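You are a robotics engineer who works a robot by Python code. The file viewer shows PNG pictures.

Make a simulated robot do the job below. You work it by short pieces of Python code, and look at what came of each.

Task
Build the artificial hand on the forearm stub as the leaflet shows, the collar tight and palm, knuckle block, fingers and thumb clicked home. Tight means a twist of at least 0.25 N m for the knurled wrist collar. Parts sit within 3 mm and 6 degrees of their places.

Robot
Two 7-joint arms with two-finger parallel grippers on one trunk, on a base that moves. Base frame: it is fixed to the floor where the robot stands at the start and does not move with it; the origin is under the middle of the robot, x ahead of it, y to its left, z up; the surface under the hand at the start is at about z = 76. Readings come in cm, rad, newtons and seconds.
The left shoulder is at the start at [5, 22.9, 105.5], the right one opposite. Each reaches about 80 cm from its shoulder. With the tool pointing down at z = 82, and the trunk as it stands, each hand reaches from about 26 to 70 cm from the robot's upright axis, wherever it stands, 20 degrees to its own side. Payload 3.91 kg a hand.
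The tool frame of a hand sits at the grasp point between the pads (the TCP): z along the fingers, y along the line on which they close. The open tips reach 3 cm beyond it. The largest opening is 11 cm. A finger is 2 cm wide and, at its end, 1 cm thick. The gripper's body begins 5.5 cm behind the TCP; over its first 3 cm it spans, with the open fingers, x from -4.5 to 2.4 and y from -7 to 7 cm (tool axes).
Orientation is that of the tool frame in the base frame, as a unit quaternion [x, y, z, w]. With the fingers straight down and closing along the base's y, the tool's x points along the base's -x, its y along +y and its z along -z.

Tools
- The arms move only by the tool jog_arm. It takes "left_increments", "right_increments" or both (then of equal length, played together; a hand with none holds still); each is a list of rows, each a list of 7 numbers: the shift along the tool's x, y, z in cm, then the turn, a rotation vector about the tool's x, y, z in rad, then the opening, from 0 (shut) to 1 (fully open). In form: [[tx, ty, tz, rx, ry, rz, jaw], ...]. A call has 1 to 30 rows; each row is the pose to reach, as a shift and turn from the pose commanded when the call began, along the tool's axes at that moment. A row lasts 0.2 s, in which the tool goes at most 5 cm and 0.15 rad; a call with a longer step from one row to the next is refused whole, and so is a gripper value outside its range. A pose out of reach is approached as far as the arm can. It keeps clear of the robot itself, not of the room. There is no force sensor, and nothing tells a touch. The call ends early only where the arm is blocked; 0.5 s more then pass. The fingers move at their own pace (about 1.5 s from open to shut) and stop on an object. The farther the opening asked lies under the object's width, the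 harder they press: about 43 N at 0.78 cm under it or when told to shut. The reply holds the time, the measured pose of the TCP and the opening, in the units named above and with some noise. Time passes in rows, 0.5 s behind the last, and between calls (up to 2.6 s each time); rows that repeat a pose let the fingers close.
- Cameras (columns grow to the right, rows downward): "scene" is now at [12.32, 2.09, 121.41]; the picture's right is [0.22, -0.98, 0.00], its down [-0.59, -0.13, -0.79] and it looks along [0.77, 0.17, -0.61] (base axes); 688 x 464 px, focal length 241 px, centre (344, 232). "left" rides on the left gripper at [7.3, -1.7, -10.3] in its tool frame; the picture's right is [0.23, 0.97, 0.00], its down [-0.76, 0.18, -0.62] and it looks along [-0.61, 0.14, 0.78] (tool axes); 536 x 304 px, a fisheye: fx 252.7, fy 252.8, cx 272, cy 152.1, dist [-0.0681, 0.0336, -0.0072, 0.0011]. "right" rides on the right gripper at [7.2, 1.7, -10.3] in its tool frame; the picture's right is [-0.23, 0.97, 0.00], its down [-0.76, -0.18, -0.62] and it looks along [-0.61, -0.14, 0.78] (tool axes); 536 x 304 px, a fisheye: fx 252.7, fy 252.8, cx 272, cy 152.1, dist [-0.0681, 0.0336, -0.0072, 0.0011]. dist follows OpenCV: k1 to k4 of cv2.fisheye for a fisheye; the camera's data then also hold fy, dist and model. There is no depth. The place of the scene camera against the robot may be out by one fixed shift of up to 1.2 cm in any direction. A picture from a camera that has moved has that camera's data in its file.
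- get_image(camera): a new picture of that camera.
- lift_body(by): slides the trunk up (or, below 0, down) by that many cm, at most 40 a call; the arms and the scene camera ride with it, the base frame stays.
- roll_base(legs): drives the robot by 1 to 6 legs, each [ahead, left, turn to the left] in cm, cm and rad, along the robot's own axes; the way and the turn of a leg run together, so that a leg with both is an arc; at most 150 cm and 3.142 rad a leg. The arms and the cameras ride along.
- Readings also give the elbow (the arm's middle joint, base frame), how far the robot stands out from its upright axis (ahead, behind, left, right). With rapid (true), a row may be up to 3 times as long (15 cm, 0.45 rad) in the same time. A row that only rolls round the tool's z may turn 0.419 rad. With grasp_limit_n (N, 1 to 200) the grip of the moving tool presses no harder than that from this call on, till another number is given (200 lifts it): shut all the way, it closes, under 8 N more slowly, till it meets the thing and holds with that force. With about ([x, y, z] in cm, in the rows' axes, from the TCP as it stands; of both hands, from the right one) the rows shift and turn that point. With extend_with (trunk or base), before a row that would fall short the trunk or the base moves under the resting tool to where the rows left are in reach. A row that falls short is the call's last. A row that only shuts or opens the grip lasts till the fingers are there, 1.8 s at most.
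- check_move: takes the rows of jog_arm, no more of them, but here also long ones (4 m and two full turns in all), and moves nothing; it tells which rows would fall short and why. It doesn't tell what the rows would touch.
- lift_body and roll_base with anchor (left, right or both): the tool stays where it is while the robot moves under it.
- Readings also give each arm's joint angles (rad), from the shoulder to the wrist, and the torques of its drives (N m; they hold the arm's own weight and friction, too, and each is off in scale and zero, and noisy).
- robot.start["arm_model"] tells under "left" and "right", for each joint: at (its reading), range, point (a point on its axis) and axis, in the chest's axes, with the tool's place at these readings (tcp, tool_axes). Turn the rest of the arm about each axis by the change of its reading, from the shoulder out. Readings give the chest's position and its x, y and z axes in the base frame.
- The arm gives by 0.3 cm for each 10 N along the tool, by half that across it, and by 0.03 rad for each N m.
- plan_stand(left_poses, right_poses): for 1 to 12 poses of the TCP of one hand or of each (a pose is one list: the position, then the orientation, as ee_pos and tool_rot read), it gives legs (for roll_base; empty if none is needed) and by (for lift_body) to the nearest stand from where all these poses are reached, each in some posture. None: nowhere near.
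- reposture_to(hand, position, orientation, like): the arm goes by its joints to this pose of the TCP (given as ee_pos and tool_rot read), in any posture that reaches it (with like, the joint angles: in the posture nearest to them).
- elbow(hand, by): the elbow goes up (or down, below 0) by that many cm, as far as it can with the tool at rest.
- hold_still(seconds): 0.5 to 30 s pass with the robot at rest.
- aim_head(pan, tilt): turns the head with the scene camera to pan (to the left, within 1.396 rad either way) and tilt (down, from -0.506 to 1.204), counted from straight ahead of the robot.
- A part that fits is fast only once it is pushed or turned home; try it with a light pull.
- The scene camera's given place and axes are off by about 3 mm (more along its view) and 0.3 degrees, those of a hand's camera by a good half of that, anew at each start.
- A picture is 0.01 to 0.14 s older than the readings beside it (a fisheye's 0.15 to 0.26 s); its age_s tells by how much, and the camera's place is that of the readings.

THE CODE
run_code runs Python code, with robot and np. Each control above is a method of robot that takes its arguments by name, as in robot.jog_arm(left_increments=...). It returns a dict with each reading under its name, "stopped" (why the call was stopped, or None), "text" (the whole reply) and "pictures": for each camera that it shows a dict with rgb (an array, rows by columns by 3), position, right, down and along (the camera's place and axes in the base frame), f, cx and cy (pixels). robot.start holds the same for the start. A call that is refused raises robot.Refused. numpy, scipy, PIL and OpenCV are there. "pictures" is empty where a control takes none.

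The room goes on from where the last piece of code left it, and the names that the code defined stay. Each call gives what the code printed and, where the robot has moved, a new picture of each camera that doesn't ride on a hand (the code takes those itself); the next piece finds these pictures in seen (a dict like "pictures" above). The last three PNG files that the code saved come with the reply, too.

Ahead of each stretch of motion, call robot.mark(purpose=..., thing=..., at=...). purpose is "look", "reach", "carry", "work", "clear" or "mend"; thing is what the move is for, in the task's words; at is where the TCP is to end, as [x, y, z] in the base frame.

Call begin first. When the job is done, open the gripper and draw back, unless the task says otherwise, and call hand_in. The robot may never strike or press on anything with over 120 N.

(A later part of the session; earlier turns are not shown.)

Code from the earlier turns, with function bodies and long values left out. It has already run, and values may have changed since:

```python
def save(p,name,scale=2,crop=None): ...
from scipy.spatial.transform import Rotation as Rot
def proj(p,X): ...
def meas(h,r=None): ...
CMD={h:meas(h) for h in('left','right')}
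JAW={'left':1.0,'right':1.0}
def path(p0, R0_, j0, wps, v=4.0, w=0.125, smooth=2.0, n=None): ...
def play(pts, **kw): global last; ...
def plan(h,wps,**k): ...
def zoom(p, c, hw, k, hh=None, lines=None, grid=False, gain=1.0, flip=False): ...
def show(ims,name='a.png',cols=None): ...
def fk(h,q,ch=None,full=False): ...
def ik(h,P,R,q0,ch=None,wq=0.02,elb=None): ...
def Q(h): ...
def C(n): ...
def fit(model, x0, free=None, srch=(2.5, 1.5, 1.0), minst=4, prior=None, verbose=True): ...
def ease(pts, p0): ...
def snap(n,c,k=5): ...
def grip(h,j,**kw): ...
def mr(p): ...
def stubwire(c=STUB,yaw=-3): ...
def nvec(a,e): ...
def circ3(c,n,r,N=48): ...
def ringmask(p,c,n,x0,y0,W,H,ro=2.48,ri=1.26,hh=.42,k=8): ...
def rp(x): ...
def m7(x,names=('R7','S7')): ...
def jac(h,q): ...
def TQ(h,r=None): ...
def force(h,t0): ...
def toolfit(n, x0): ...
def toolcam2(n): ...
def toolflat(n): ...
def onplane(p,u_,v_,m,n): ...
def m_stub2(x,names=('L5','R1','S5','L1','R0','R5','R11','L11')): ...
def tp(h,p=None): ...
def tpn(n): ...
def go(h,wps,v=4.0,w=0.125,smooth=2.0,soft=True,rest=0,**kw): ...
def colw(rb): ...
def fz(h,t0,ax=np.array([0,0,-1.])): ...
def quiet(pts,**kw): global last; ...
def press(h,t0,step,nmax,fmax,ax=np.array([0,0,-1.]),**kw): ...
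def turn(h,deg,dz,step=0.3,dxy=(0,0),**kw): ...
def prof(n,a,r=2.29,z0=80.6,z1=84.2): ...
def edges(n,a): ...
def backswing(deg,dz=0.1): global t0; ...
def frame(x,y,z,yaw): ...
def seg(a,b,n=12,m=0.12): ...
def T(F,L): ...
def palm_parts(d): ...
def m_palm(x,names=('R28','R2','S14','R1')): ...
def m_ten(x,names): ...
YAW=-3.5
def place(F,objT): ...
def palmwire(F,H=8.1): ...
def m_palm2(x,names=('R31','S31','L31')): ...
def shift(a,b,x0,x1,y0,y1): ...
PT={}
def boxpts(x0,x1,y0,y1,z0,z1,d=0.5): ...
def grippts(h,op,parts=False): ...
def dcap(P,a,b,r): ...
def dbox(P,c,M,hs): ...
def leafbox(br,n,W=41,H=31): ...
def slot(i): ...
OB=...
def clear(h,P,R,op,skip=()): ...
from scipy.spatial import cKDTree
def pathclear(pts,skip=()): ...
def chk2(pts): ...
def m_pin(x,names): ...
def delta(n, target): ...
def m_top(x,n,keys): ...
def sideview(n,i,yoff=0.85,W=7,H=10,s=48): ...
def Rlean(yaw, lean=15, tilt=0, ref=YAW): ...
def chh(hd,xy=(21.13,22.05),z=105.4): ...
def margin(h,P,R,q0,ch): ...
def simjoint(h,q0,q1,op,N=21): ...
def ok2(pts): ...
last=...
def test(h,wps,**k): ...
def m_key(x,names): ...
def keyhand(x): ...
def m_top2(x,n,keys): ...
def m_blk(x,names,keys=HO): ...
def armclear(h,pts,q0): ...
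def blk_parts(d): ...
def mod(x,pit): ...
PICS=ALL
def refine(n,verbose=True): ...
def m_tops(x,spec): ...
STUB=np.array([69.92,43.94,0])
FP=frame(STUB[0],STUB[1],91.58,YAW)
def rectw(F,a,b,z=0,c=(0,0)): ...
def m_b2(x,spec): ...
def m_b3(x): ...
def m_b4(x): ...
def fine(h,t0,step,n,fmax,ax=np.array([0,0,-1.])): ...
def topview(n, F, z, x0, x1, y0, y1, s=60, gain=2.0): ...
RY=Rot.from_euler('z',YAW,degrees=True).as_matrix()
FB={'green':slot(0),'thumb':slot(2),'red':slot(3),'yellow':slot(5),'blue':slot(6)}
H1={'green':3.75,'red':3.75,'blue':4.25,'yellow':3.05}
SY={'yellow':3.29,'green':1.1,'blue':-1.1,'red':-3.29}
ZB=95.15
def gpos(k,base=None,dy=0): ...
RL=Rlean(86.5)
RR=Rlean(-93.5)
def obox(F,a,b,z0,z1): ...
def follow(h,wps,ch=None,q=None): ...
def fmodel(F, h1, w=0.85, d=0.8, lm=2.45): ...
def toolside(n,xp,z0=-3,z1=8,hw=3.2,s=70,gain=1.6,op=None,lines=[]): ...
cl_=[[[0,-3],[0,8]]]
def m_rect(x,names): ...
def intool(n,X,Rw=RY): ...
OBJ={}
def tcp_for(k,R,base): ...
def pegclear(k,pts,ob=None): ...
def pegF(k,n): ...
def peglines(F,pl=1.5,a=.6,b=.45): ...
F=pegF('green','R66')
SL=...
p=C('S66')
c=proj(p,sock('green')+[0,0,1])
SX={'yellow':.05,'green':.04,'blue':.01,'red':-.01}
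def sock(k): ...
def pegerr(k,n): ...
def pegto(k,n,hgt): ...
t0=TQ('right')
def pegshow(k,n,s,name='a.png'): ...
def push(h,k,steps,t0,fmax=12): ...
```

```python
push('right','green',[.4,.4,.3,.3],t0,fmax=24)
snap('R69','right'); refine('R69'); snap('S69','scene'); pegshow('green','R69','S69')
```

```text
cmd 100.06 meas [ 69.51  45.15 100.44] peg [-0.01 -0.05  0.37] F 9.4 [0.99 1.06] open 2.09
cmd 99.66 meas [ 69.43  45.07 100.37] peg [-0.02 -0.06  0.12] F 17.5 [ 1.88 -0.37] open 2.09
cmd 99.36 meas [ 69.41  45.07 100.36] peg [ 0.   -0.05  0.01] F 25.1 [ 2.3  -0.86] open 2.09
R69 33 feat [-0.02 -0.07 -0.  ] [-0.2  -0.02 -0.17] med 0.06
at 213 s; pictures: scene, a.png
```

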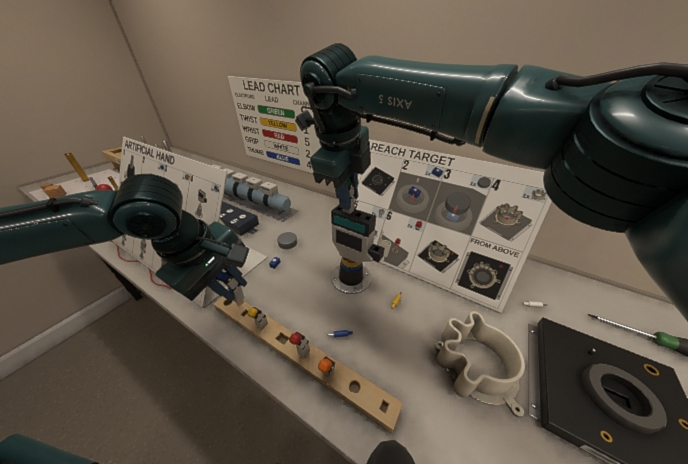

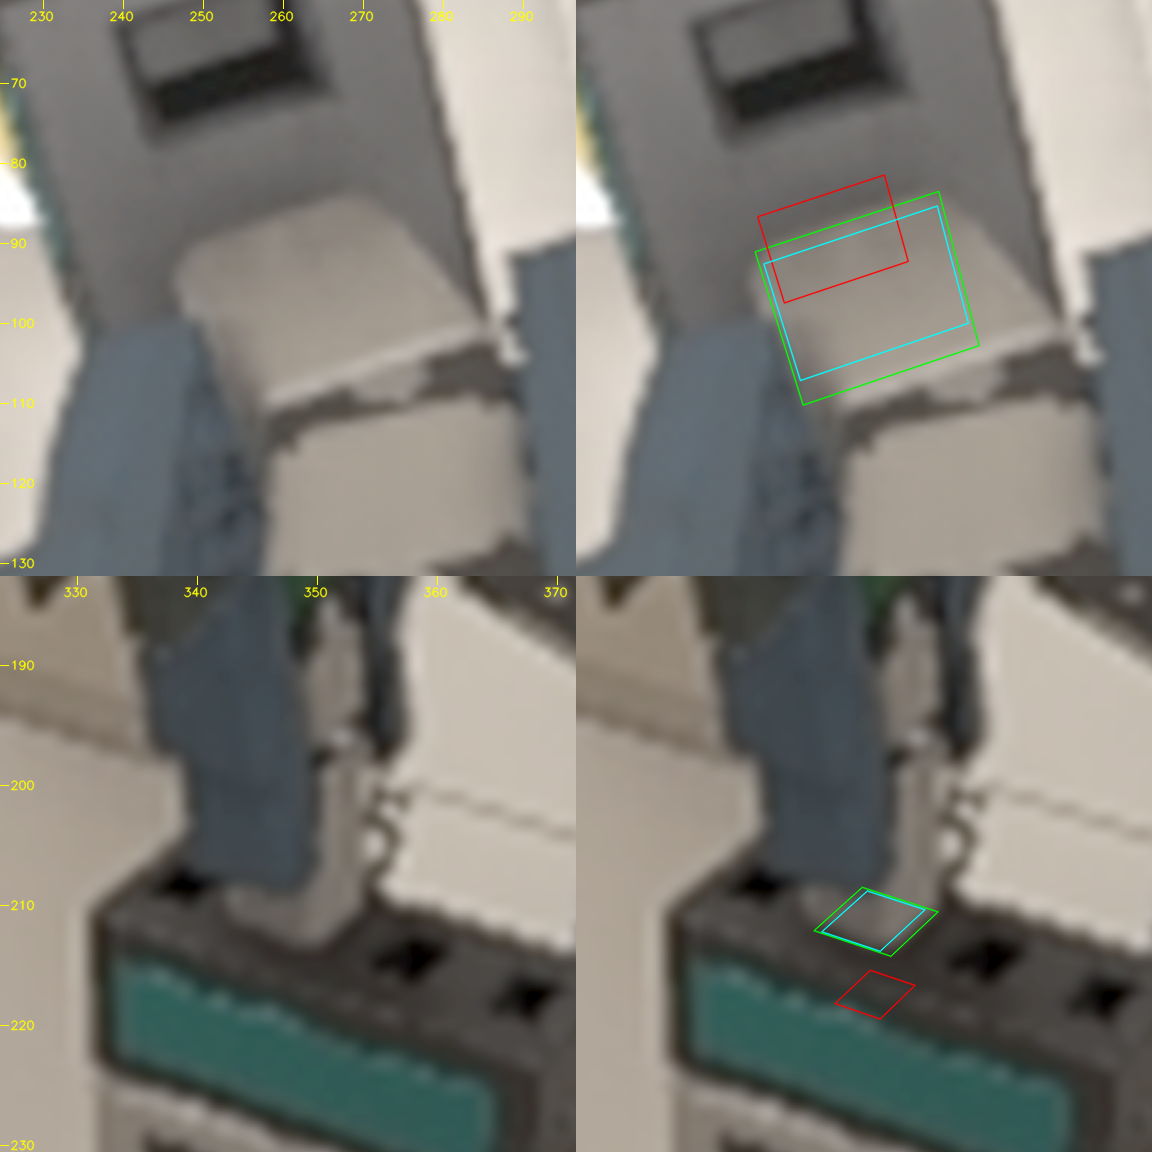

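```python
push('right','green',[-1.05,-.2],t0,fmax=99)
```

```text
cmd 100.41 meas [ 69.45  45.07 100.38] peg [ 0.01 -0.07  0.06] F -4.1 [-0.54  1.4 ] open 2.09
cmd 100.61 meas [ 69.47  45.08 100.39] peg [ 0.01 -0.05  0.02] F -10.7 [-0.11  2.56] open 2.09
at 214 s; pictures: scene
```

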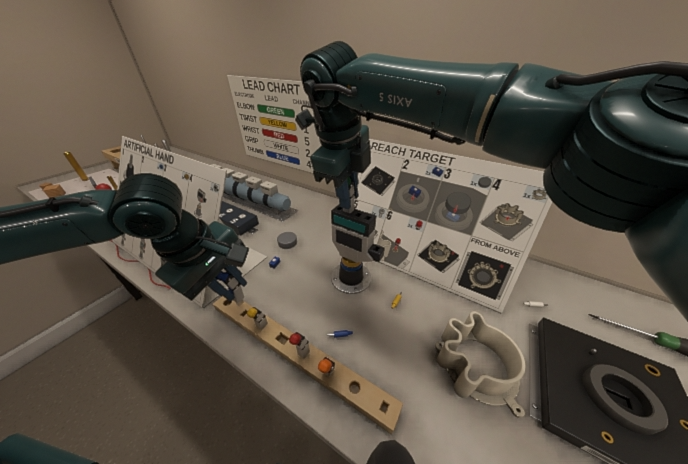

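```python
def fingerpts(base,h1,Rw=RY):
    a=np.array([-.259,0,.966]); b=np.array([-.5,0,.866]); J1=np.array([0,0,h1]); J2=J1+a*h1*.68; E=J2+b*h1*.45
    C_=np.vstack([np.linspace([0,0,0],J1,10),np.linspace(J1,J2,8),np.linspace(J2,E,6)]); return np.array(base)+C_@Rw.T
def fob(pts,r=.9):
    t=cKDTree(pts); return lambda G:t.query(G)[0]-r
OB['green']=fob(fingerpts(sock('green'),3.75))
def armpts(h,q):
    J=fk(h,q,full=True)[2]; return np.vstack([np.linspace(J[2],J[3],8),np.linspace(J[3],J[4],4),np.linspace(J[4],J[5],8)])
def mutual(pts,held={}):
    N=max(len(v) for v in pts.values()); pts={h:v+[v[-1]]*(N-len(v)) for h,v in pts.items()}
    for h in('left','right'):
        if h not in pts: pts[h]=[(*CMD[h],JAW[h])]*N
    q={h:Q(h) for h in pts}; out=[]; hd=[]
    for i in range(N):
        A={};G={}
        for h in pts:
            P,R,j=pts[h][i]; q[h],e=ik(h,P,R,q[h]); A[h]=armpts(h,q[h]); G[h]=P+grippts(h,j*11 if j>0 else 2.1)@R.T
        tA={h:cKDTree(A[h]) for h in A}
        d=[cKDTree(G['left']).query(G['right'])[0].min(),tA['left'].query(G['right'])[0].min()-5.5,tA['right'].query(G['left'])[0].min()-5.5,tA['left'].query(A['right'])[0].min()-11]
        out.append(round(float(min(d)),1)); hc=C('S60')['position']+[0,0,last['chest position'][2]-105.04]
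        hd.append(round(float(min(np.linalg.norm(A[h][-8:]-hc,axis=1).min() for h in A)),1))
    print('mutual',out); print('to head',min(hd)); print({h:np.round(q[h],2) for h in q})
FB['red']=slot(3)+[0,0,0]; PRd=gpos('red',dy=-.2)
Pup=CMD['right'][0]*[1,1,0]+[0,0,100.3]-RR[:,2]*8.5
Pb=tcp_for('blue',RL,sock('blue')+[0,0,2.6]); print(Pup,Pb,PRd)
def seq(h,segs):
    # chained plans: segs=[(wps,n)], from the commanded pose
    out=[]; P,R=CMD[h]; j=JAW[h]
    for wps,n in segs:
        if wps is None: out+=[(P,R,j)]*n; continue
        s=path(P,R,j,wps,n=n); out+=s; P,R,j=s[-1]
    return out
sv=(CMD['right'],JAW['right']); CMD['right']=(CMD['right'][0]*[1,1,0]+[0,0,100.3],RR); JAW['right']=.4
pr=plan('right',[(Pup,None,None),([60,31,106],None,None),([51,31,99],None,None),(PRd-RR[:,2]*8+[.5,-3,2],None,None),(PRd-RR[:,2]*8,None,None)],v=3.0)
pl=seq('left',[(None,5),([([51,57.5,96],None,None),([60,52,105],None,None),(Pb+[-3,0,2],None,None),(Pb+[0,0,1.],None,None),(Pb,None,None)],len(pr)-5)])
pts={'left':ease(pl,None)+[pl[-1]],'right':ease(pr,None)+[pr[-1]]}
pathclear(pts); mutual(pts); pegclear('blue',pts['left'])
CMD['right'],JAW['right']=sv
```

```text
[ 67.4   45.24 108.51] [ 69.28  42.71 103.37] [47.67 42.49 83.35]
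left min (np.float64(-0.2), 'green', 16) 
right min (np.float64(0.92), 'green', 1) 
hand to hand 2.3 12
mutual [12.3, 12.5, 13.3, 13.8, 13.4, 12.7, 11.8, 11.1, 10.0, 6.7, 4.0, 3.0, 2.3, 6.0, 4.0, 6.7, 7.6, 5.4, 4.1, 3.9, 3.8, 3.8]
to head 14.6
{'left': array([ 1.85,  0.43, -1.43,  1.5 ,  1.63, -1.65,  2.33]), 'right': array([ 2.02, -0.26, -1.71,  1.72, -1.37,  1.43,  0.69])}
[(2.8, 'rack'), (2.8, 'rack'), (2.8, 'rack'), (2.8, 'rack'), (2.8, 'rack'), (3.1, 'rack'), (3.4, 'yellow'), (3.6, 'yellow'), (5.3, 'yellow'), (7.5, 'yellow'), (9.9, 'yellow'), (11.4, 'block'), (9.0, 'block'), (6.9, 'block'), (4.5, 'green'), (2.2, 'green'), (0.6, 'green'), (0.5, 'green'), (0.5, 'green'), (0.5, 'green'), (0.5, 'green'), (0.5, 'green')]
at 214 s; pictures: none, as the robot has not moved
```

```python
WR=np.array([53,25,98.])
sv=(CMD['right'],JAW['right']); CMD['right']=(CMD['right'][0]*[1,1,0]+[0,0,100.3],RR); JAW['right']=.4
pr=plan('right',[(Pup,None,None),([62,34,107],None,None),(WR,None,None)],v=3.0)
Pb=tcp_for('blue',RL,sock('blue')+RY@[0,-.3,2.6])
pl=seq('left',[(None,5),([([50.5,57.5,95],None,None),([59,46,104],None,None),(Pb+[-3.5,-1.5,1.6],None,None),(Pb+[0,-.9,.6],None,None),(Pb,None,None)],15)])
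pts={'left':ease(pl,None)+[pl[-1]],'right':ease(pr,None)}
pathclear(pts); mutual(pts); pegclear('blue',pts['left'])
print([clear('left',P,R,2.1)[0] for P,R,j in pts['left']])
CMD['right'],JAW['right']=sv
```

```text
left min (np.float64(0.76), 'green', 20) 
right min (np.float64(0.92), 'green', 1) 
hand to hand 1.9 13
mutual [12.3, 12.5, 13.3, 13.9, 13.6, 13.0, 12.2, 11.4, 9.9, 6.3, 3.2, 2.6, 2.5, 1.9, 3.6, 5.9, 5.5, 6.8, 7.7, 7.8, 7.8, 7.8]
to head 16.0
{'left': array([ 1.85,  0.42, -1.43,  1.5 ,  1.63, -1.65,  2.34]), 'right': array([ 2.11,  0.41, -1.63,  2.21, -1.3 ,  1.54,  0.51])}
[(2.8, 'rack'), (2.8, 'rack'), (2.8, 'rack'), (2.8, 'rack'), (2.8, 'rack'), (3.1, 'rack'), (3.3, 'yellow'), (3.5, 'yellow'), (4.7, 'yellow'), (6.2, 'yellow'), (8.5, 'yellow'), (11.0, 'yellow'), (10.0, 'block'), (8.0, 'green'), (5.5, 'green'), (3.5, 'green'), (2.2, 'block'), (1.5, 'block'), (1.0, 'green'), (0.8, 'green'), (0.8, 'green'), (0.8, 'green')]
[np.float64(3.25), np.float64(3.25), np.float64(3.25), np.float64(3.25), np.float64(3.25), np.float64(3.29), np.float64(3.73), np.float64(5.42), np.float64(7.46), np.float64(9.21), np.float64(10.12), np.float64(8.59), np.float64(7.98), np.float64(6.07), np.float64(3.77), np.float64(1.88), np.float64(1.82), np.float64(1.63), np.float64(0.94), np.float64(0.78), np.float64(0.76), np.float64(0.76)]
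at 214 s; pictures: none, as the robot has not moved
```

```python
WR=np.array([54,18,99.])
robot.mark(purpose='clear',thing='green finger',at=WR.tolist())
P0=CMD['right'][0]*[1,1,0]+[0,0,100.3]
quiet({'right':[(P0,RR,0.0),(P0,RR,0.4),(P0,RR,.4)]}); print(last['right_opening'])
assert last['right_opening']>3.8
pr=plan('right',[(Pup,None,None),([62,32,107],None,None),(WR,None,None)],v=3.3)
pl=seq('left',[(None,5),([([50.5,57.5,95],None,None),([59,46,104],None,None),(Pb+[-3.5,-1.5,1.6],None,None),(Pb+[0,-.9,.6],None,None),(Pb,None,None)],15)])
pts={'left':ease(pl,None)+[pl[-1]],'right':ease(pr,None)}
pathclear(pts); mutual(pts); ok2(pts)
play({'right':pts['right'][:5]})
robot.mark(purpose='carry',thing='blue finger',at=(Pb-[0,0,2.6]).tolist())
play({h:v[5:] for h,v in pts.items()})
snap('L70','left'); refine('L70'); snap('S70','scene'); pegerr('blue','L70'); pegshow('blue','L70','S70'); save(C('L70'),'b.png',2)
```

```text
4.39
left min (np.float64(0.76), 'green', 20) 
right min (np.float64(0.92), 'green', 0) 
hand to hand 6.9 15
mutual [12.3, 12.5, 13.4, 13.9, 13.6, 13.4, 13.3, 13.4, 11.2, 9.0, 7.8, 8.1, 8.7, 8.4, 7.1, 6.9, 8.3, 10.2, 11.0, 11.1, 11.2, 11.2]
to head 18.7
{'left': array([ 1.85,  0.42, -1.43,  1.49,  1.63, -1.65,  2.33]), 'right': array([ 2.14,  0.68, -1.61,  2.35, -1.27,  1.6 ,  0.4 ])}
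22 rows every row is in reach
right t 216.3 at [ 66.04  41.75 108.2 ] err [0.09 0.08 0.1 ] rot err(deg,base) [ 0.17 -0.21  0.33] open 4.39 q [2.11, -0.093, -1.618, 1.082, -1.318, 1.714, -0.086] elbow [56.12, 12.68, 120.48]
left t 219.8 at [ 69.31  42.34 103.24] err [ 0.04 -0.07 -0.13] rot err(deg,base) [ 0.01  0.21 -0.26] open 2.14 q [1.874, 0.422, -1.471, 1.492, 1.655, -1.625, 2.328] elbow [43.86, 63.24, 114.11]
right t 219.8 at [53.9  17.99 99.07] err [-0.1  -0.01  0.07] rot err(deg,base) [ 0.18 -0.04  0.26] open 4.39 q [2.161, 0.686, -1.627, 2.36, -1.267, 1.581, 0.394] elbow [56.86, -10.48, 119.29]
L70 10 feat [ 0.03 -0.12  0.01] [0.02 0.01 0.01] med 0.05
L70 peg base - socket [-0.07 -0.57  2.58]
at 220 s; pictures: scene, a.png, b.png
```

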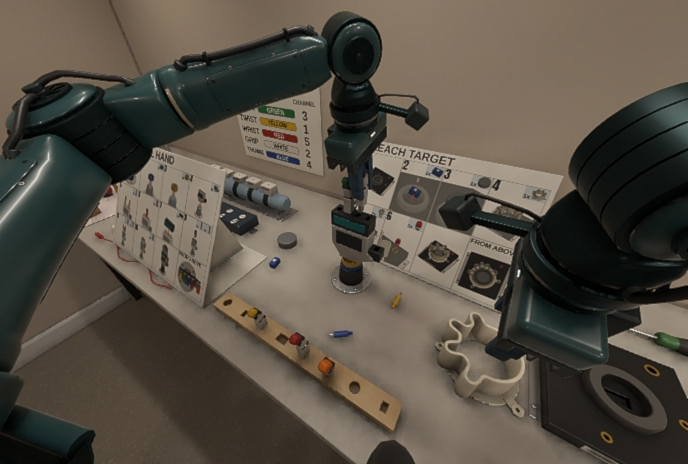

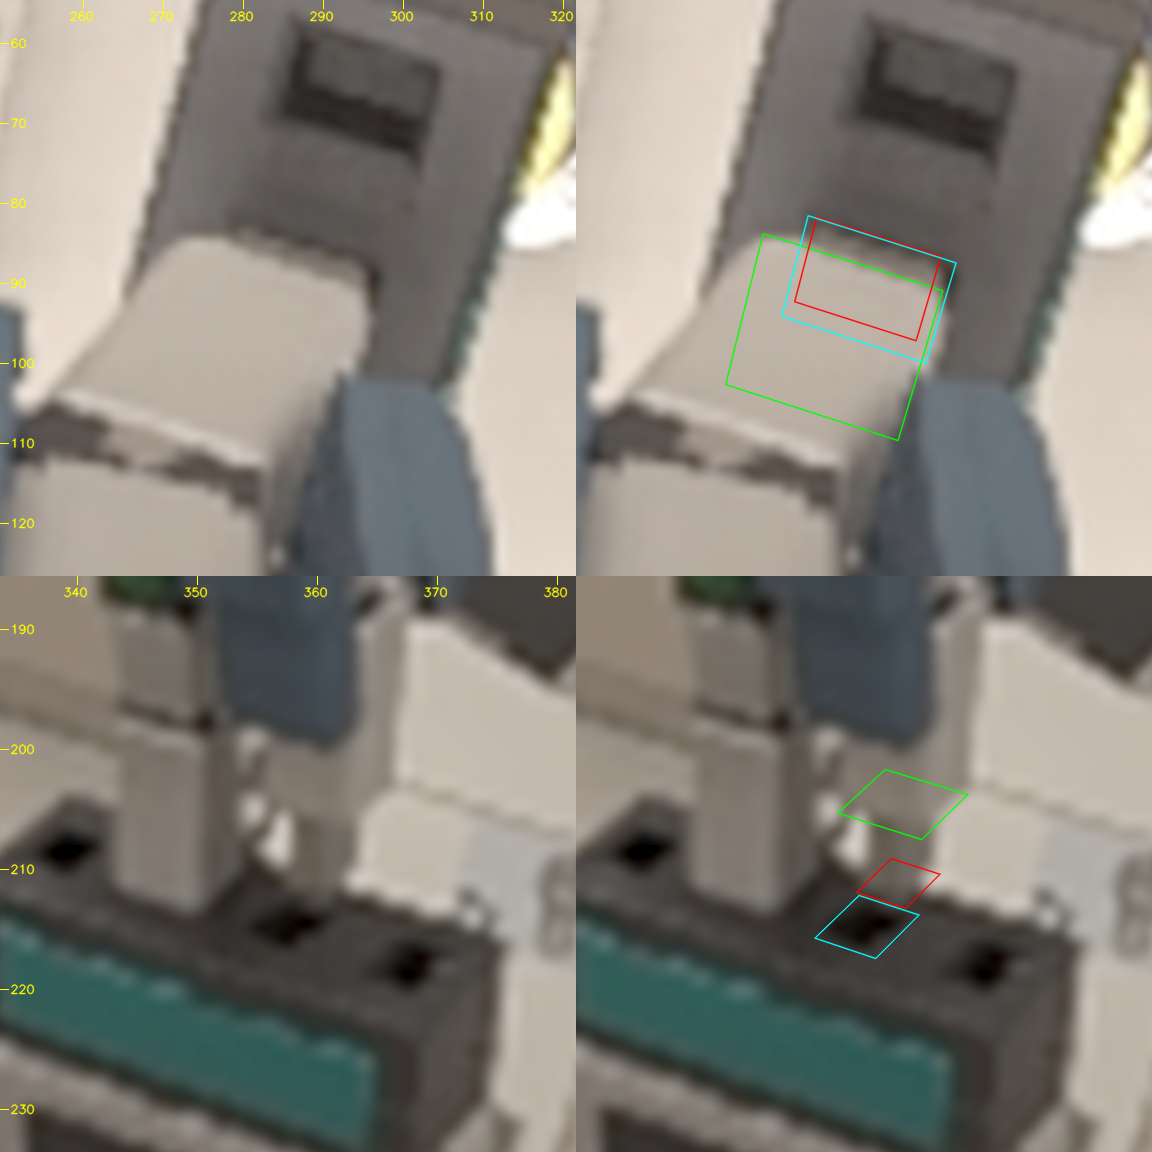

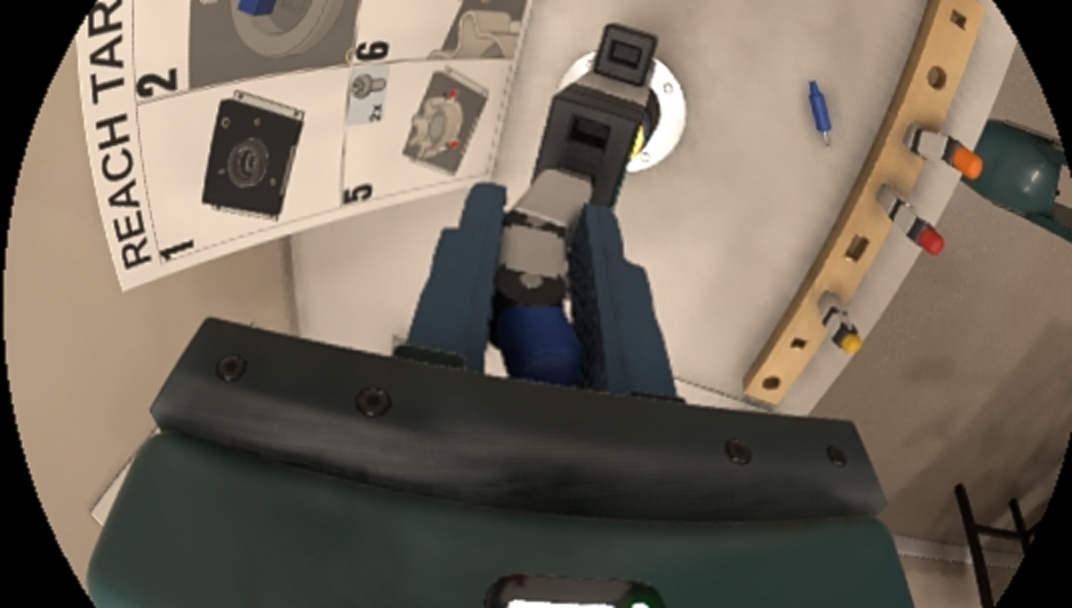

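```python
go('left',[(pegto('blue','L70',1.95)+[0,0,0],None,None)],v=1,rest=1)
snap('L71','left'); refine('L71'); snap('S71','scene'); pegerr('blue','L71'); t0=TQ('left'); pegshow('blue','L71','S71')
show([topview('L71',FP,95.15,-2.5,2.5,-8,0,110,1.8),topview('L71',FP,88.15,-2.5,2.5,-8,0,110,1.8)],'b.png')
```

```text
left t 221.1 at [ 69.51  42.85 102.59] err [ 0.14 -0.13 -0.15] rot err(deg,base) [-0.05  0.29 -0.43] open 2.14 q [1.861, 0.435, -1.477, 1.496, 1.644, -1.614, 2.318] elbow [43.98, 63.53, 113.76]
L71 10 feat [0.   0.02 0.13] [-0.01  0.01 -0.  ] med 0.05
L71 peg base - socket [0.03 0.06 1.92]
at 221 s; pictures: scene, a.png, b.png
```

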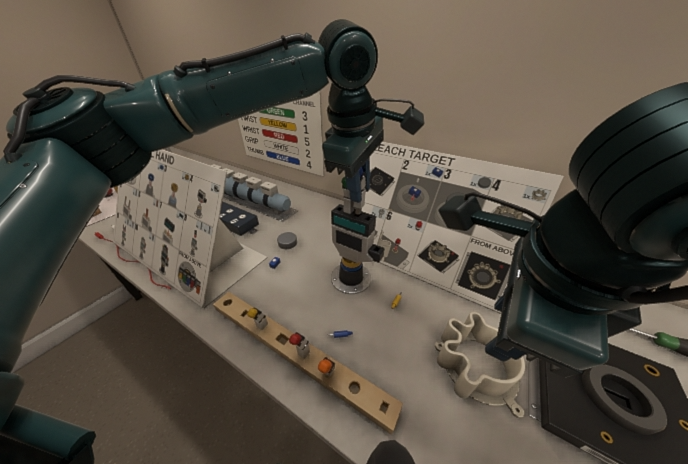

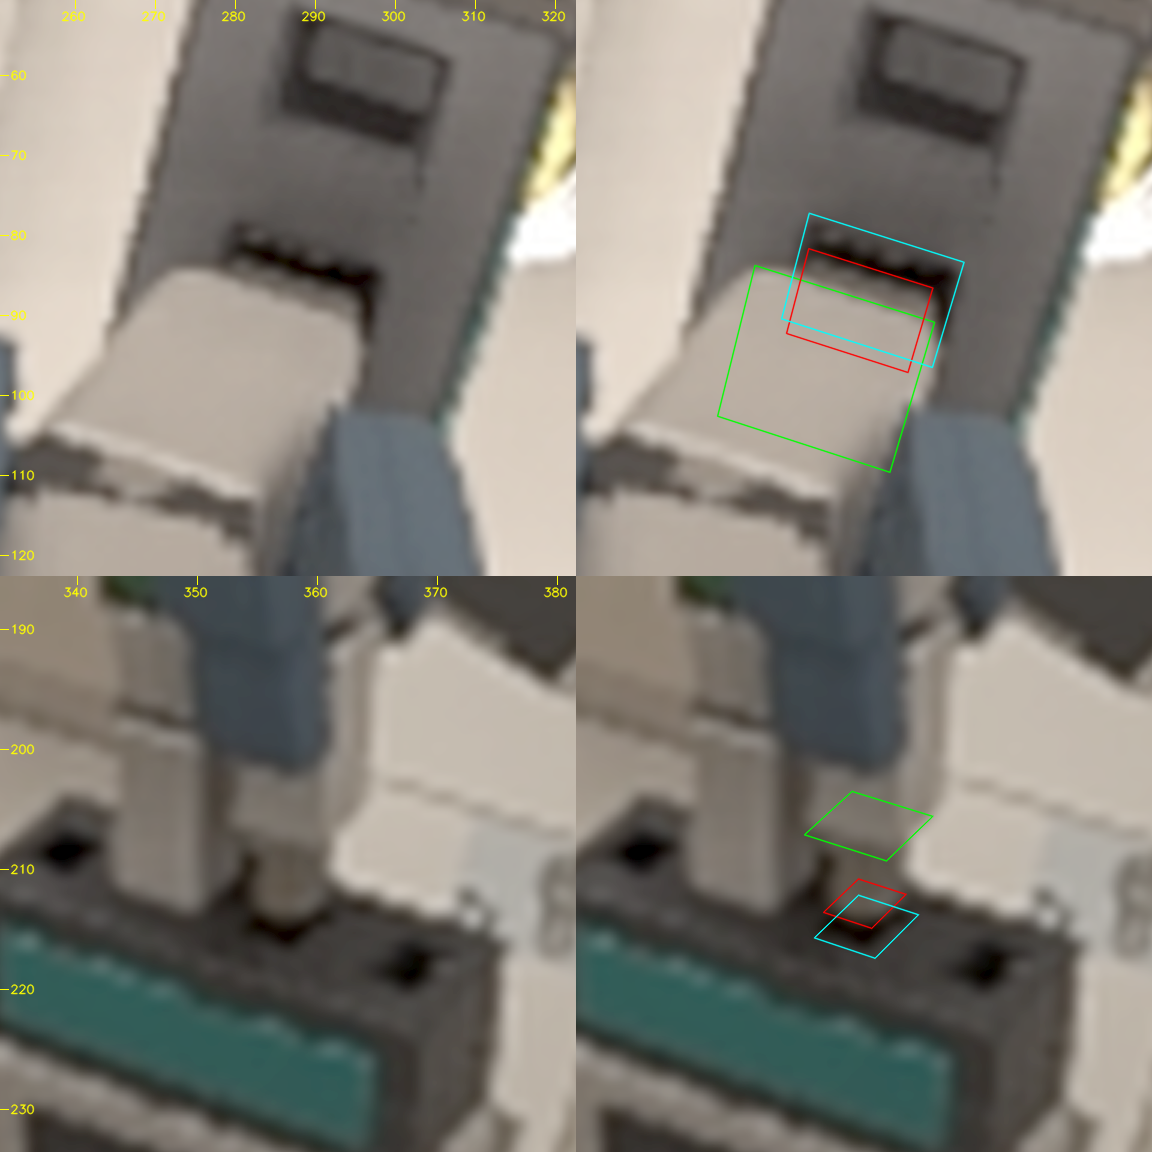

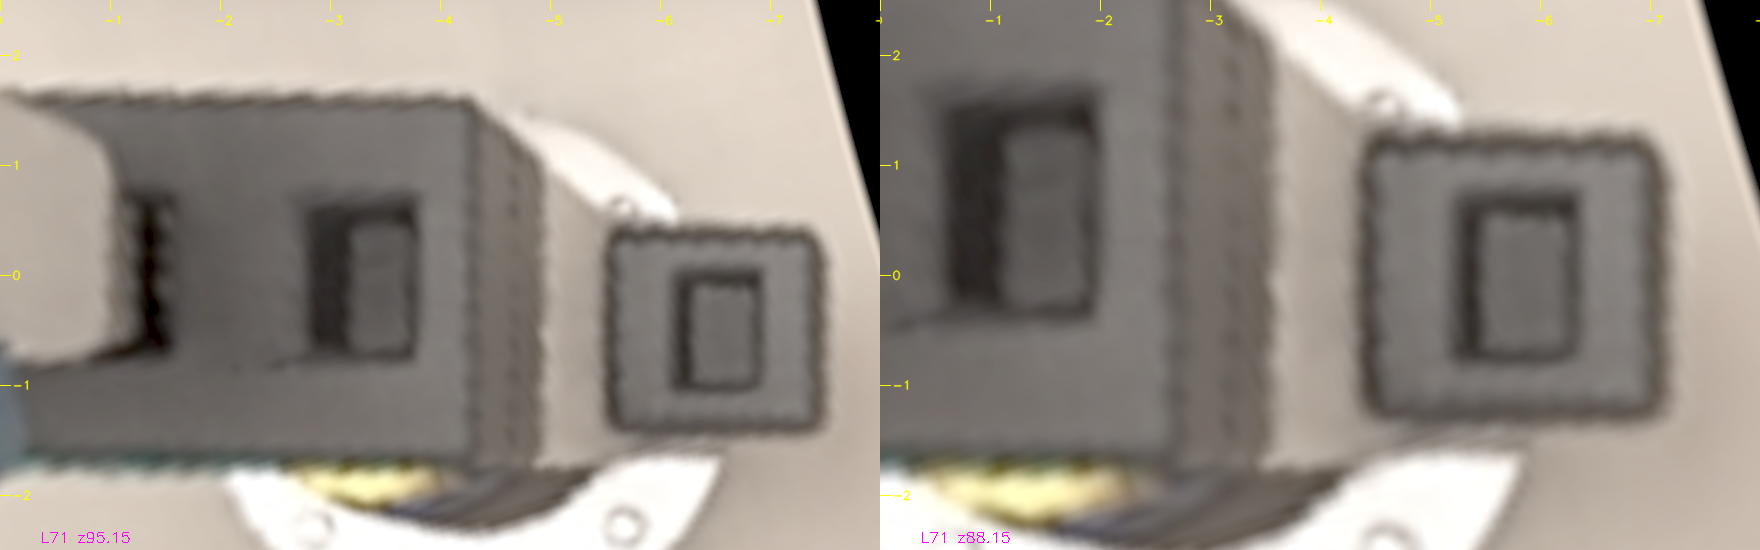

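```python
CMD['left']=(CMD['left'][0],RL)
robot.mark(purpose='work',thing='blue finger',at=(CMD['left'][0]-[0,0,1.95]).tolist())
P,R=CMD['left']; quiet({'left':[(P+[-.02,-.05,-.3],R,0.0),(P+[-.02,-.05,-.6],R,0.0),(P+[-.02,-.05,-1.0],R,0.0)]})
f,F=fz('left',t0); snap('tmp','left',2); refine('tmp',False); e=pegerr('blue','tmp'); print(f,F,meas('left')[0],CMD['left'][0])
if e[2]<1.3 and f<9:
    push('left','blue',[1.0,.6,.4,.3],t0,fmax=22)
snap('L72','left'); refine('L72'); snap('S72','scene'); pegshow('blue','L72','S72')
```

```text
tmp peg base - socket [-0.07  0.07  1.18]
3.9855693568152266 [-0.32 -0.92 -3.99 -0.02  0.15 -0.03] [ 69.45  42.94 101.58] [ 69.35  42.93 101.74]
cmd 100.74 meas [ 69.38  42.86 101.07] peg [-0.02  0.08  0.43] F 10.0 [-1.89 -0.02] open 2.14
cmd 100.14 meas [ 69.36  42.84 100.72] peg [-0.09  0.06  0.05] F 14.0 [-1.83 -0.01] open 2.14
cmd 99.74 meas [ 69.33  42.84 100.71] peg [-0.1   0.06  0.  ] F 20.7 [-1.4  -0.52] open 2.14
cmd 99.44 meas [ 69.31  42.85 100.7 ] peg [-0.07  0.06  0.05] F 25.8 [ 0.15 -0.37] open 2.14
L72 10 feat [0.11 0.02 0.04] [0.   0.05 0.  ] med 0.05
at 225 s; pictures: scene, a.png
```

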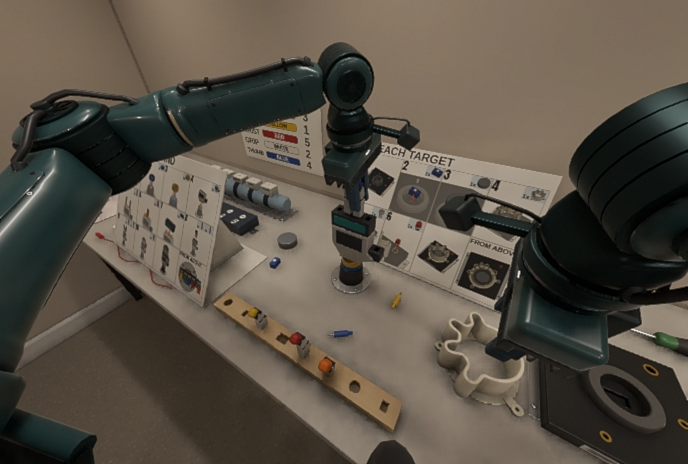

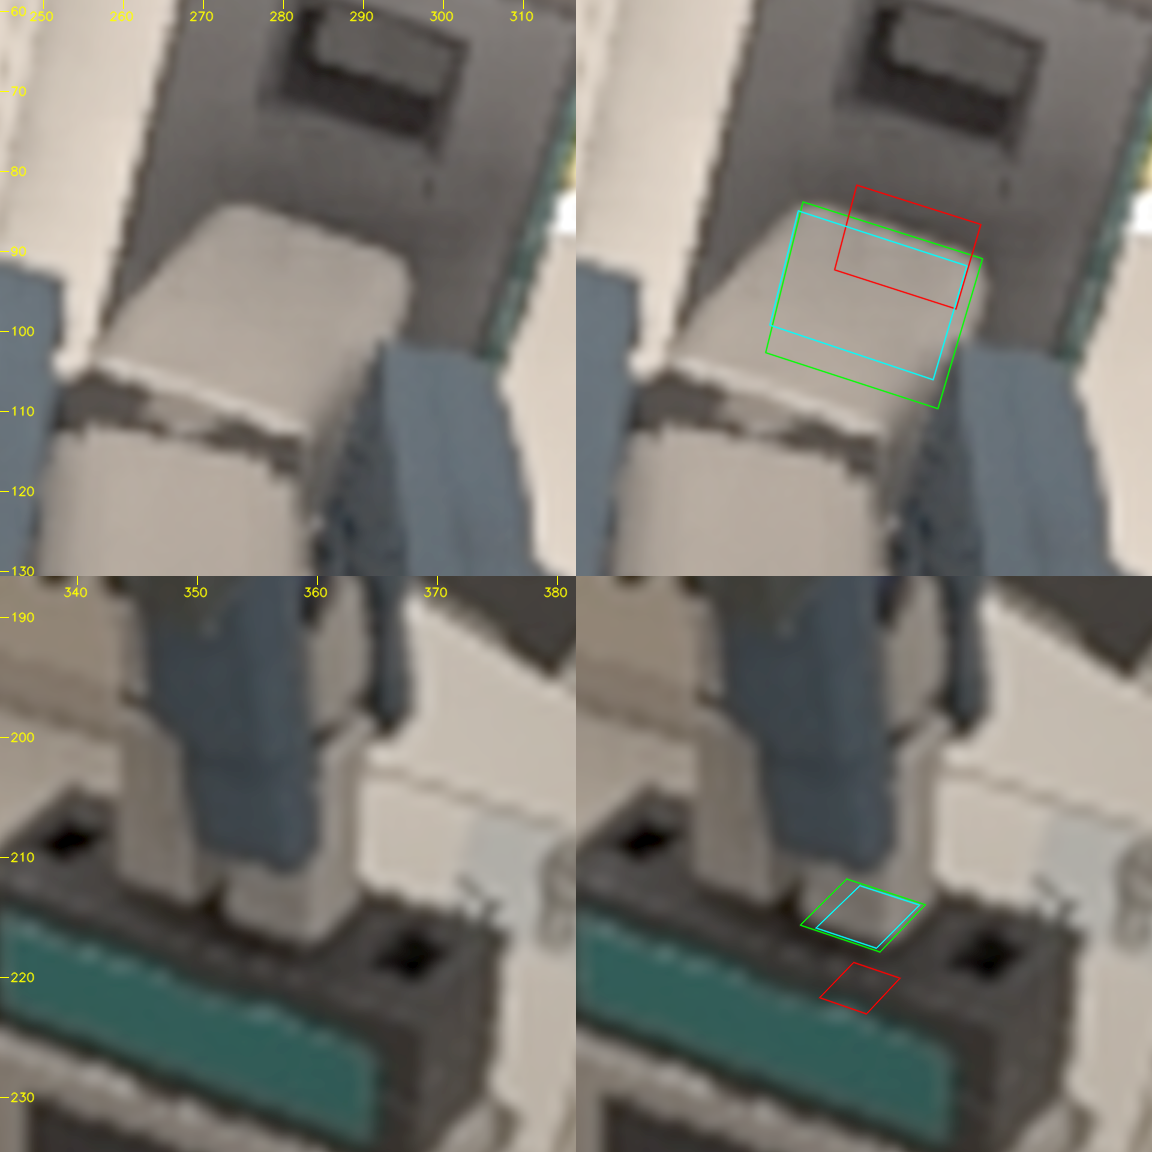

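```python
push('left','blue',[-(101.15-CMD['left'][0][2])],t0,fmax=99)
# plan the way to the yellow finger
OB['blue']=fob(fingerpts(sock('blue'),4.25))
FB['yellow']=slot(5)+[-.0,0,0]; PYe=gpos('yellow',dy=.2)
P0=CMD['left'][0]*[1,1,0]+[0,0,100.85]
sv=(CMD['left'],JAW['left']); CMD['left']=(P0,RL); JAW['left']=.4
pl=plan('left',[(P0-RL[:,2]*8.7,None,None),([58,47.5,106],None,None),(PYe-RL[:,2]*11,None,None),(PYe-RL[:,2]*7,None,None)],v=3.3)
pts={'left':ease(pl,None)+[pl[-1]]}
pathclear(pts); mutual(pts); print([float(clear('left',P,R,4.4)[0]) for P,R,j in pts['left']])
CMD['left'],JAW['left']=sv
```

```text
cmd 101.15 meas [ 69.44  42.89 100.78] peg [0.07 0.09 0.11] F -6.6 [-0.35 -1.33] open 2.14
left min (np.float64(0.93), 'blue', 0) 
right min (np.float64(18.28), 'rack', 0) 
hand to hand 8.8 5
mutual [10.9, 10.9, 10.9, 10.5, 9.5, 8.8, 9.2, 10.2, 11.1, 11.9, 12.8, 14.1, 15.6, 16.4, 16.5, 16.6, 16.6, 16.6]
to head 18.7
{'left': array([ 1.34,  1.28, -1.2 ,  2.49,  1.45, -1.54,  2.44]), 'right': array([ 2.16,  0.69, -1.63,  2.36, -1.27,  1.58,  0.4 ])}
[0.93, 0.93, 0.94, 1.67, 1.38, 2.32, 4.79, 7.12, 9.4, 10.96, 9.92, 7.92, 6.33, 4.37, 2.75, 2.49, 2.47, 2.47]
at 226 s; pictures: scene
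```

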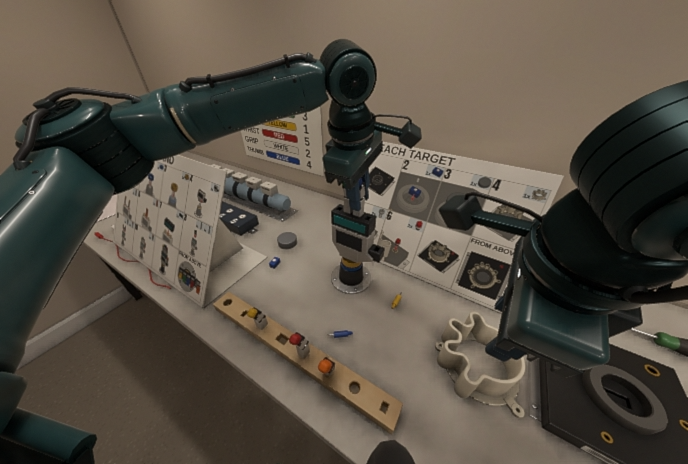

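```python
wy=[(P0-RL[:,2]*9.5,None,None),([58,48,107],None,None),(PYe-RL[:,2]*7+[1,0,3.5],None,None),(PYe-RL[:,2]*7,None,None)]
print(test('left',wy+[(PYe,None,None)]))
assert 'every row' in test('left',wy+[(PYe,None,None)])[1]
robot.mark(purpose='clear',thing='blue finger',at=(P0-RL[:,2]*9).tolist())
quiet({'left':[(P0,RL,0.0),(P0,RL,0.4),(P0,RL,.4)]}); print(last['left_opening']); assert last['left_opening']>3.8
pl=plan('left',wy,v=3.3); pts={'left':ease(pl,None)+[pl[-1]]}; pathclear(pts); ok2(pts)
play({'left':pts['left'][:4]})
robot.mark(purpose='reach',thing='yellow finger',at=PYe.tolist())
play({'left':pts['left'][4:]})
snap('L73','left'); snap('S73','scene'); print(tpn('L73')[0],CMD['left'][0])
p=C('L73'); k='yellow'; F=frame(*FB[k],YAW); c=proj(p,FB[k]+[-.6,0,4])
show([zoom(p,c,45,7,gain=1.5,grid=True),zoom(p,c,45,7,lines=fmodel(F,H1[k],w=.77,lm=2.1)+[([PT[k]],(255,0,0))],gain=1.5)],'a.png')
p=C('S73'); show([zoom(p,proj(p,sock('green')+[0,-1,1]),45,10,gain=1.5)],'b.png')
```

```text
(15, 'every row is in reach')
4.44
left min (np.float64(0.93), 'blue', 0) 
right min (np.float64(18.28), 'rack', 0) 
hand to hand 9.3 5
18 rows every row is in reach
left t 227.9 at [ 67.11  42.98 108.91] err [ 0.17 -0.24  0.21] rot err(deg,base) [-0.31  0.38 -0.3 ] open 4.44 q [1.967, 0.443, -1.414, 1.475, 1.737, -1.728, 2.316] elbow [42.59, 63.59, 116.51]
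left t 230.9 at [46.57 53.6  89.32] err [ 0.03  0.19 -0.09] rot err(deg,base) [ 0.17  0.2  -0.24] open 4.44 q [1.632, 1.302, -1.504, 2.485, 1.485, -1.468, 2.431] elbow [22.29, 76.21, 105.52]
[46.52 53.41 89.53] [46.54 53.41 89.41]
at 231 s; pictures: scene, a.png, b.png
```

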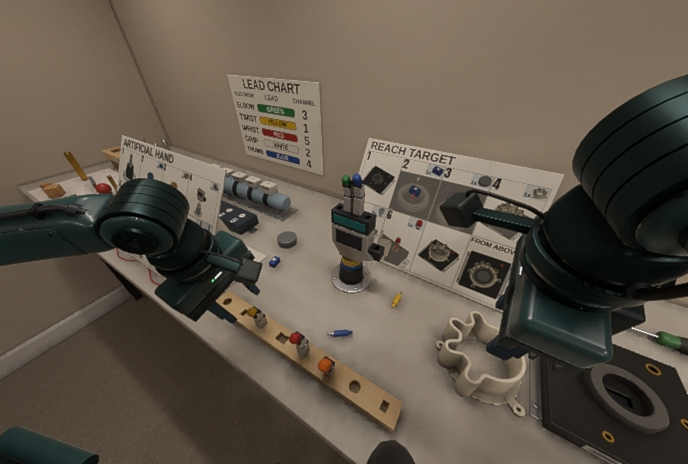

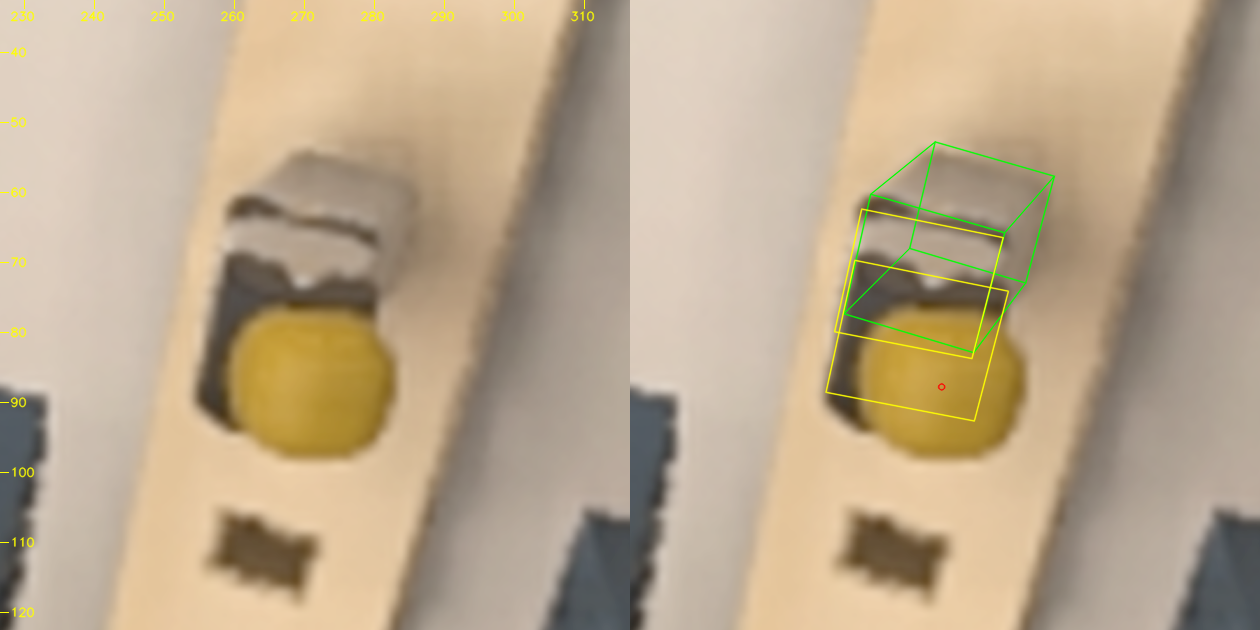

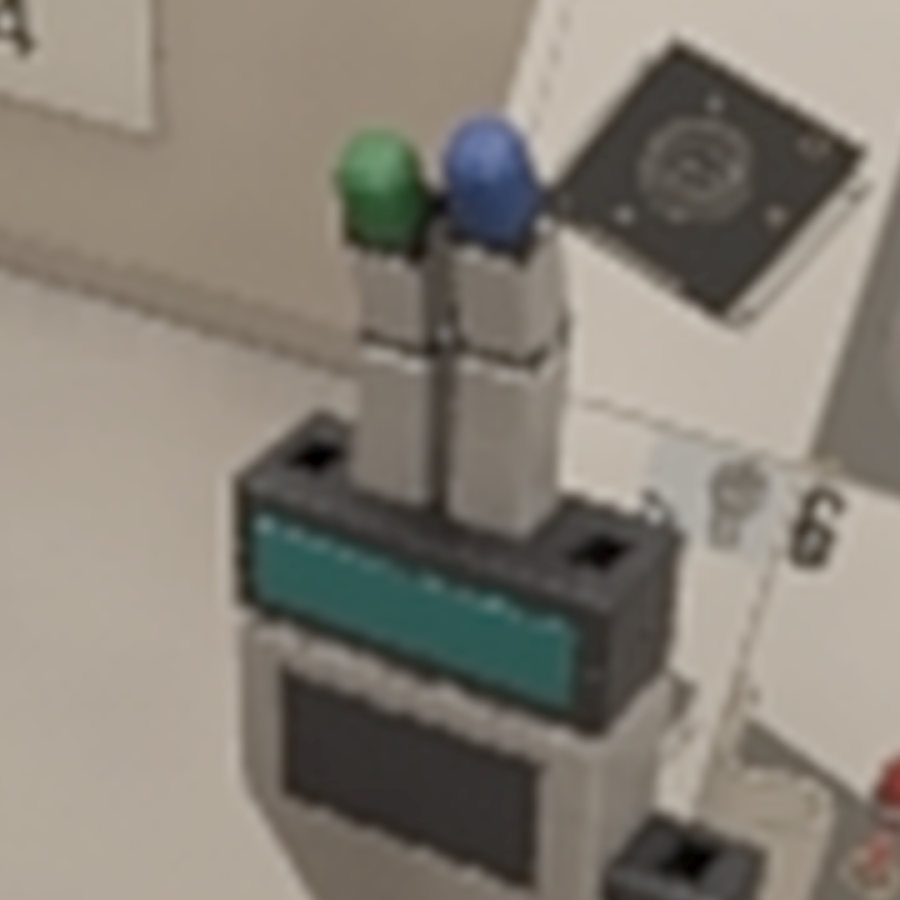

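```python
FB['yellow']=slot(5)+[0,.04,0]; PYe=gpos('yellow',dy=.2)
cl=delta('L73',PYe)+[-.03,0,0]; print(cl)
pl=plan('left',[(cl,RL,None)],v=2.5); pts={'left':ease(pl,None)}; pathclear(pts,skip=('yellow',)); ok2(pts); play(pts)
snap('L74','left'); print(tpn('L74')[0],PYe)
Fy=frame(*slot(5),YAW)
show([toolside('L74',.95,s=70,lines=cl_),topview('L74',Fy,78,-2.5,2.5,-7.5,2,90,1.2)],'a.png')
```

```text
[48.33 53.34 82.53]
left min (np.float64(1.06), 'rack', 6) 
right min (np.float64(18.28), 'rack', 0) 
hand to hand 16.6 0
7 rows every row is in reach
left t 232.6 at [48.32 53.35 82.59] err [-0.01  0.01  0.06] rot err(deg,base) [ 0.17  0.2  -0.24] open 4.44 q [1.445, 1.239, -1.627, 2.421, 1.211, -1.325, 2.463] elbow [24.02, 76.19, 103.55]
[48.38 53.22 82.72] [48.34 53.34 82.65]
at 233 s; pictures: scene, a.png
```

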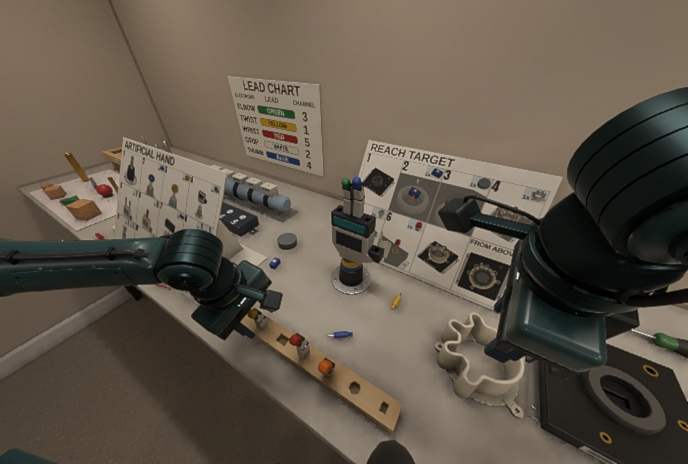

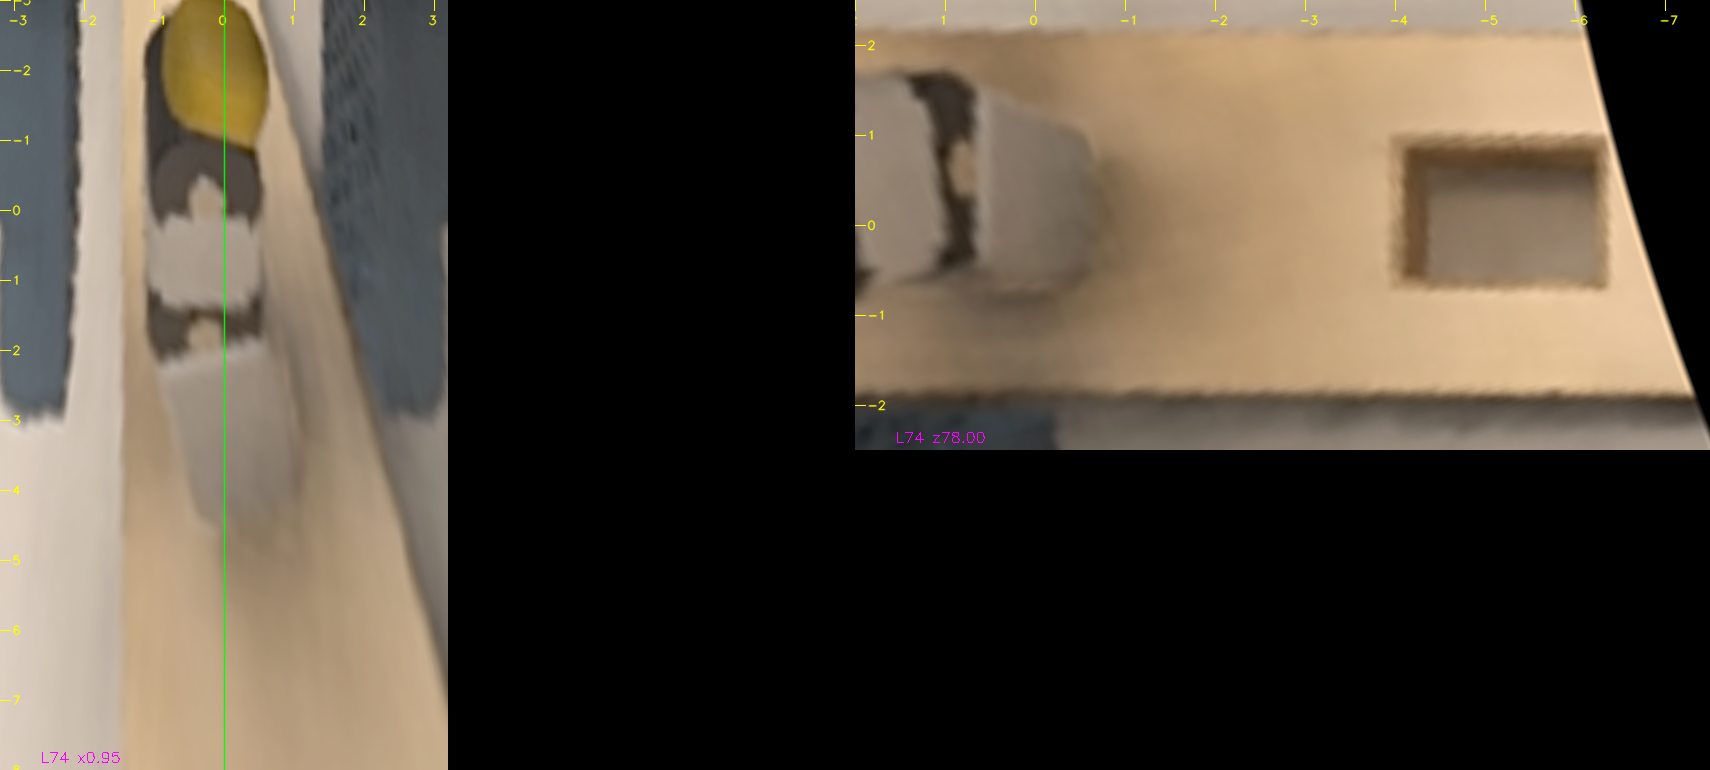

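```python
Pn=CMD['left'][0]+RL[:,1]*-.09+[0,.13,0]
play({'left':[(Pn,RL,0.3),(Pn,RL,0.0)]},grasp_limit_n=200)
snap('L75','left'); print(tpn('L75')[0],last['left_opening'])
assert 1.7<last['left_opening']<2.4
robot.mark(purpose='carry',thing='yellow finger',at=gpos('yellow',sock('yellow')).tolist())
pl=plan('left',[(CMD['left'][0]+[0,0,4.5],None,None)],v=1.5); pts={'left':ease(pl,None)}; ok2(pts); play(pts)
snap('L76','left'); snap('S76','scene')
show([toolside(n,.95,s=70,lines=cl_) for n in('L75','L76')],'a.png')
show([topview(n,Fy,78,-2.5,2.5,-7.5,2,90,1.2) for n in('L75','L76')],'b.png')
for n in('L75','L76'): fit(lambda x:m_rect(x,[n]),[*(slot(4)+[.1,0,0]),YAW,.85,1.15],free=[0,1,4,5],srch=(4,2.5,1.5,1))
xy=fit(lambda x:m_rect(x,['L76']),[*(slot(5)+[.1,0,0]),YAW,.7,.5],free=[0,1,4,5],srch=(4,2.5,1.5,1))
```

```text
left t 233.5 at [48.41 53.43 82.55] err [-0.   -0.04 -0.  ] rot err(deg,base) [ 0.29  0.27 -0.47] open 2.01 q [1.445, 1.241, -1.625, 2.416, 1.215, -1.323, 2.456] elbow [24.02, 76.19, 103.55]
[48.33 53.19 82.68] 2.01
7 rows every row is in reach
left t 235.2 at [48.36 53.5  86.9 ] err [-0.05  0.03 -0.15] rot err(deg,base) [ 0.21  0.35 -0.48] open 2.01 q [1.534, 1.251, -1.531, 2.431, 1.374, -1.417, 2.433] elbow [23.96, 76.42, 105.22]
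fit [48.614, 47.708, 78.0, -3.5, 0.857, 1.133] n 24 med 0.1
fit [48.73, 47.942, 78.0, -3.5, 0.85, 1.177] n 23 med 0.1
fit [49.081, 53.13, 78.0, -3.5, 0.739, 0.481] n 24 med 0.2
at 235 s; pictures: scene, a.png, b.png
```

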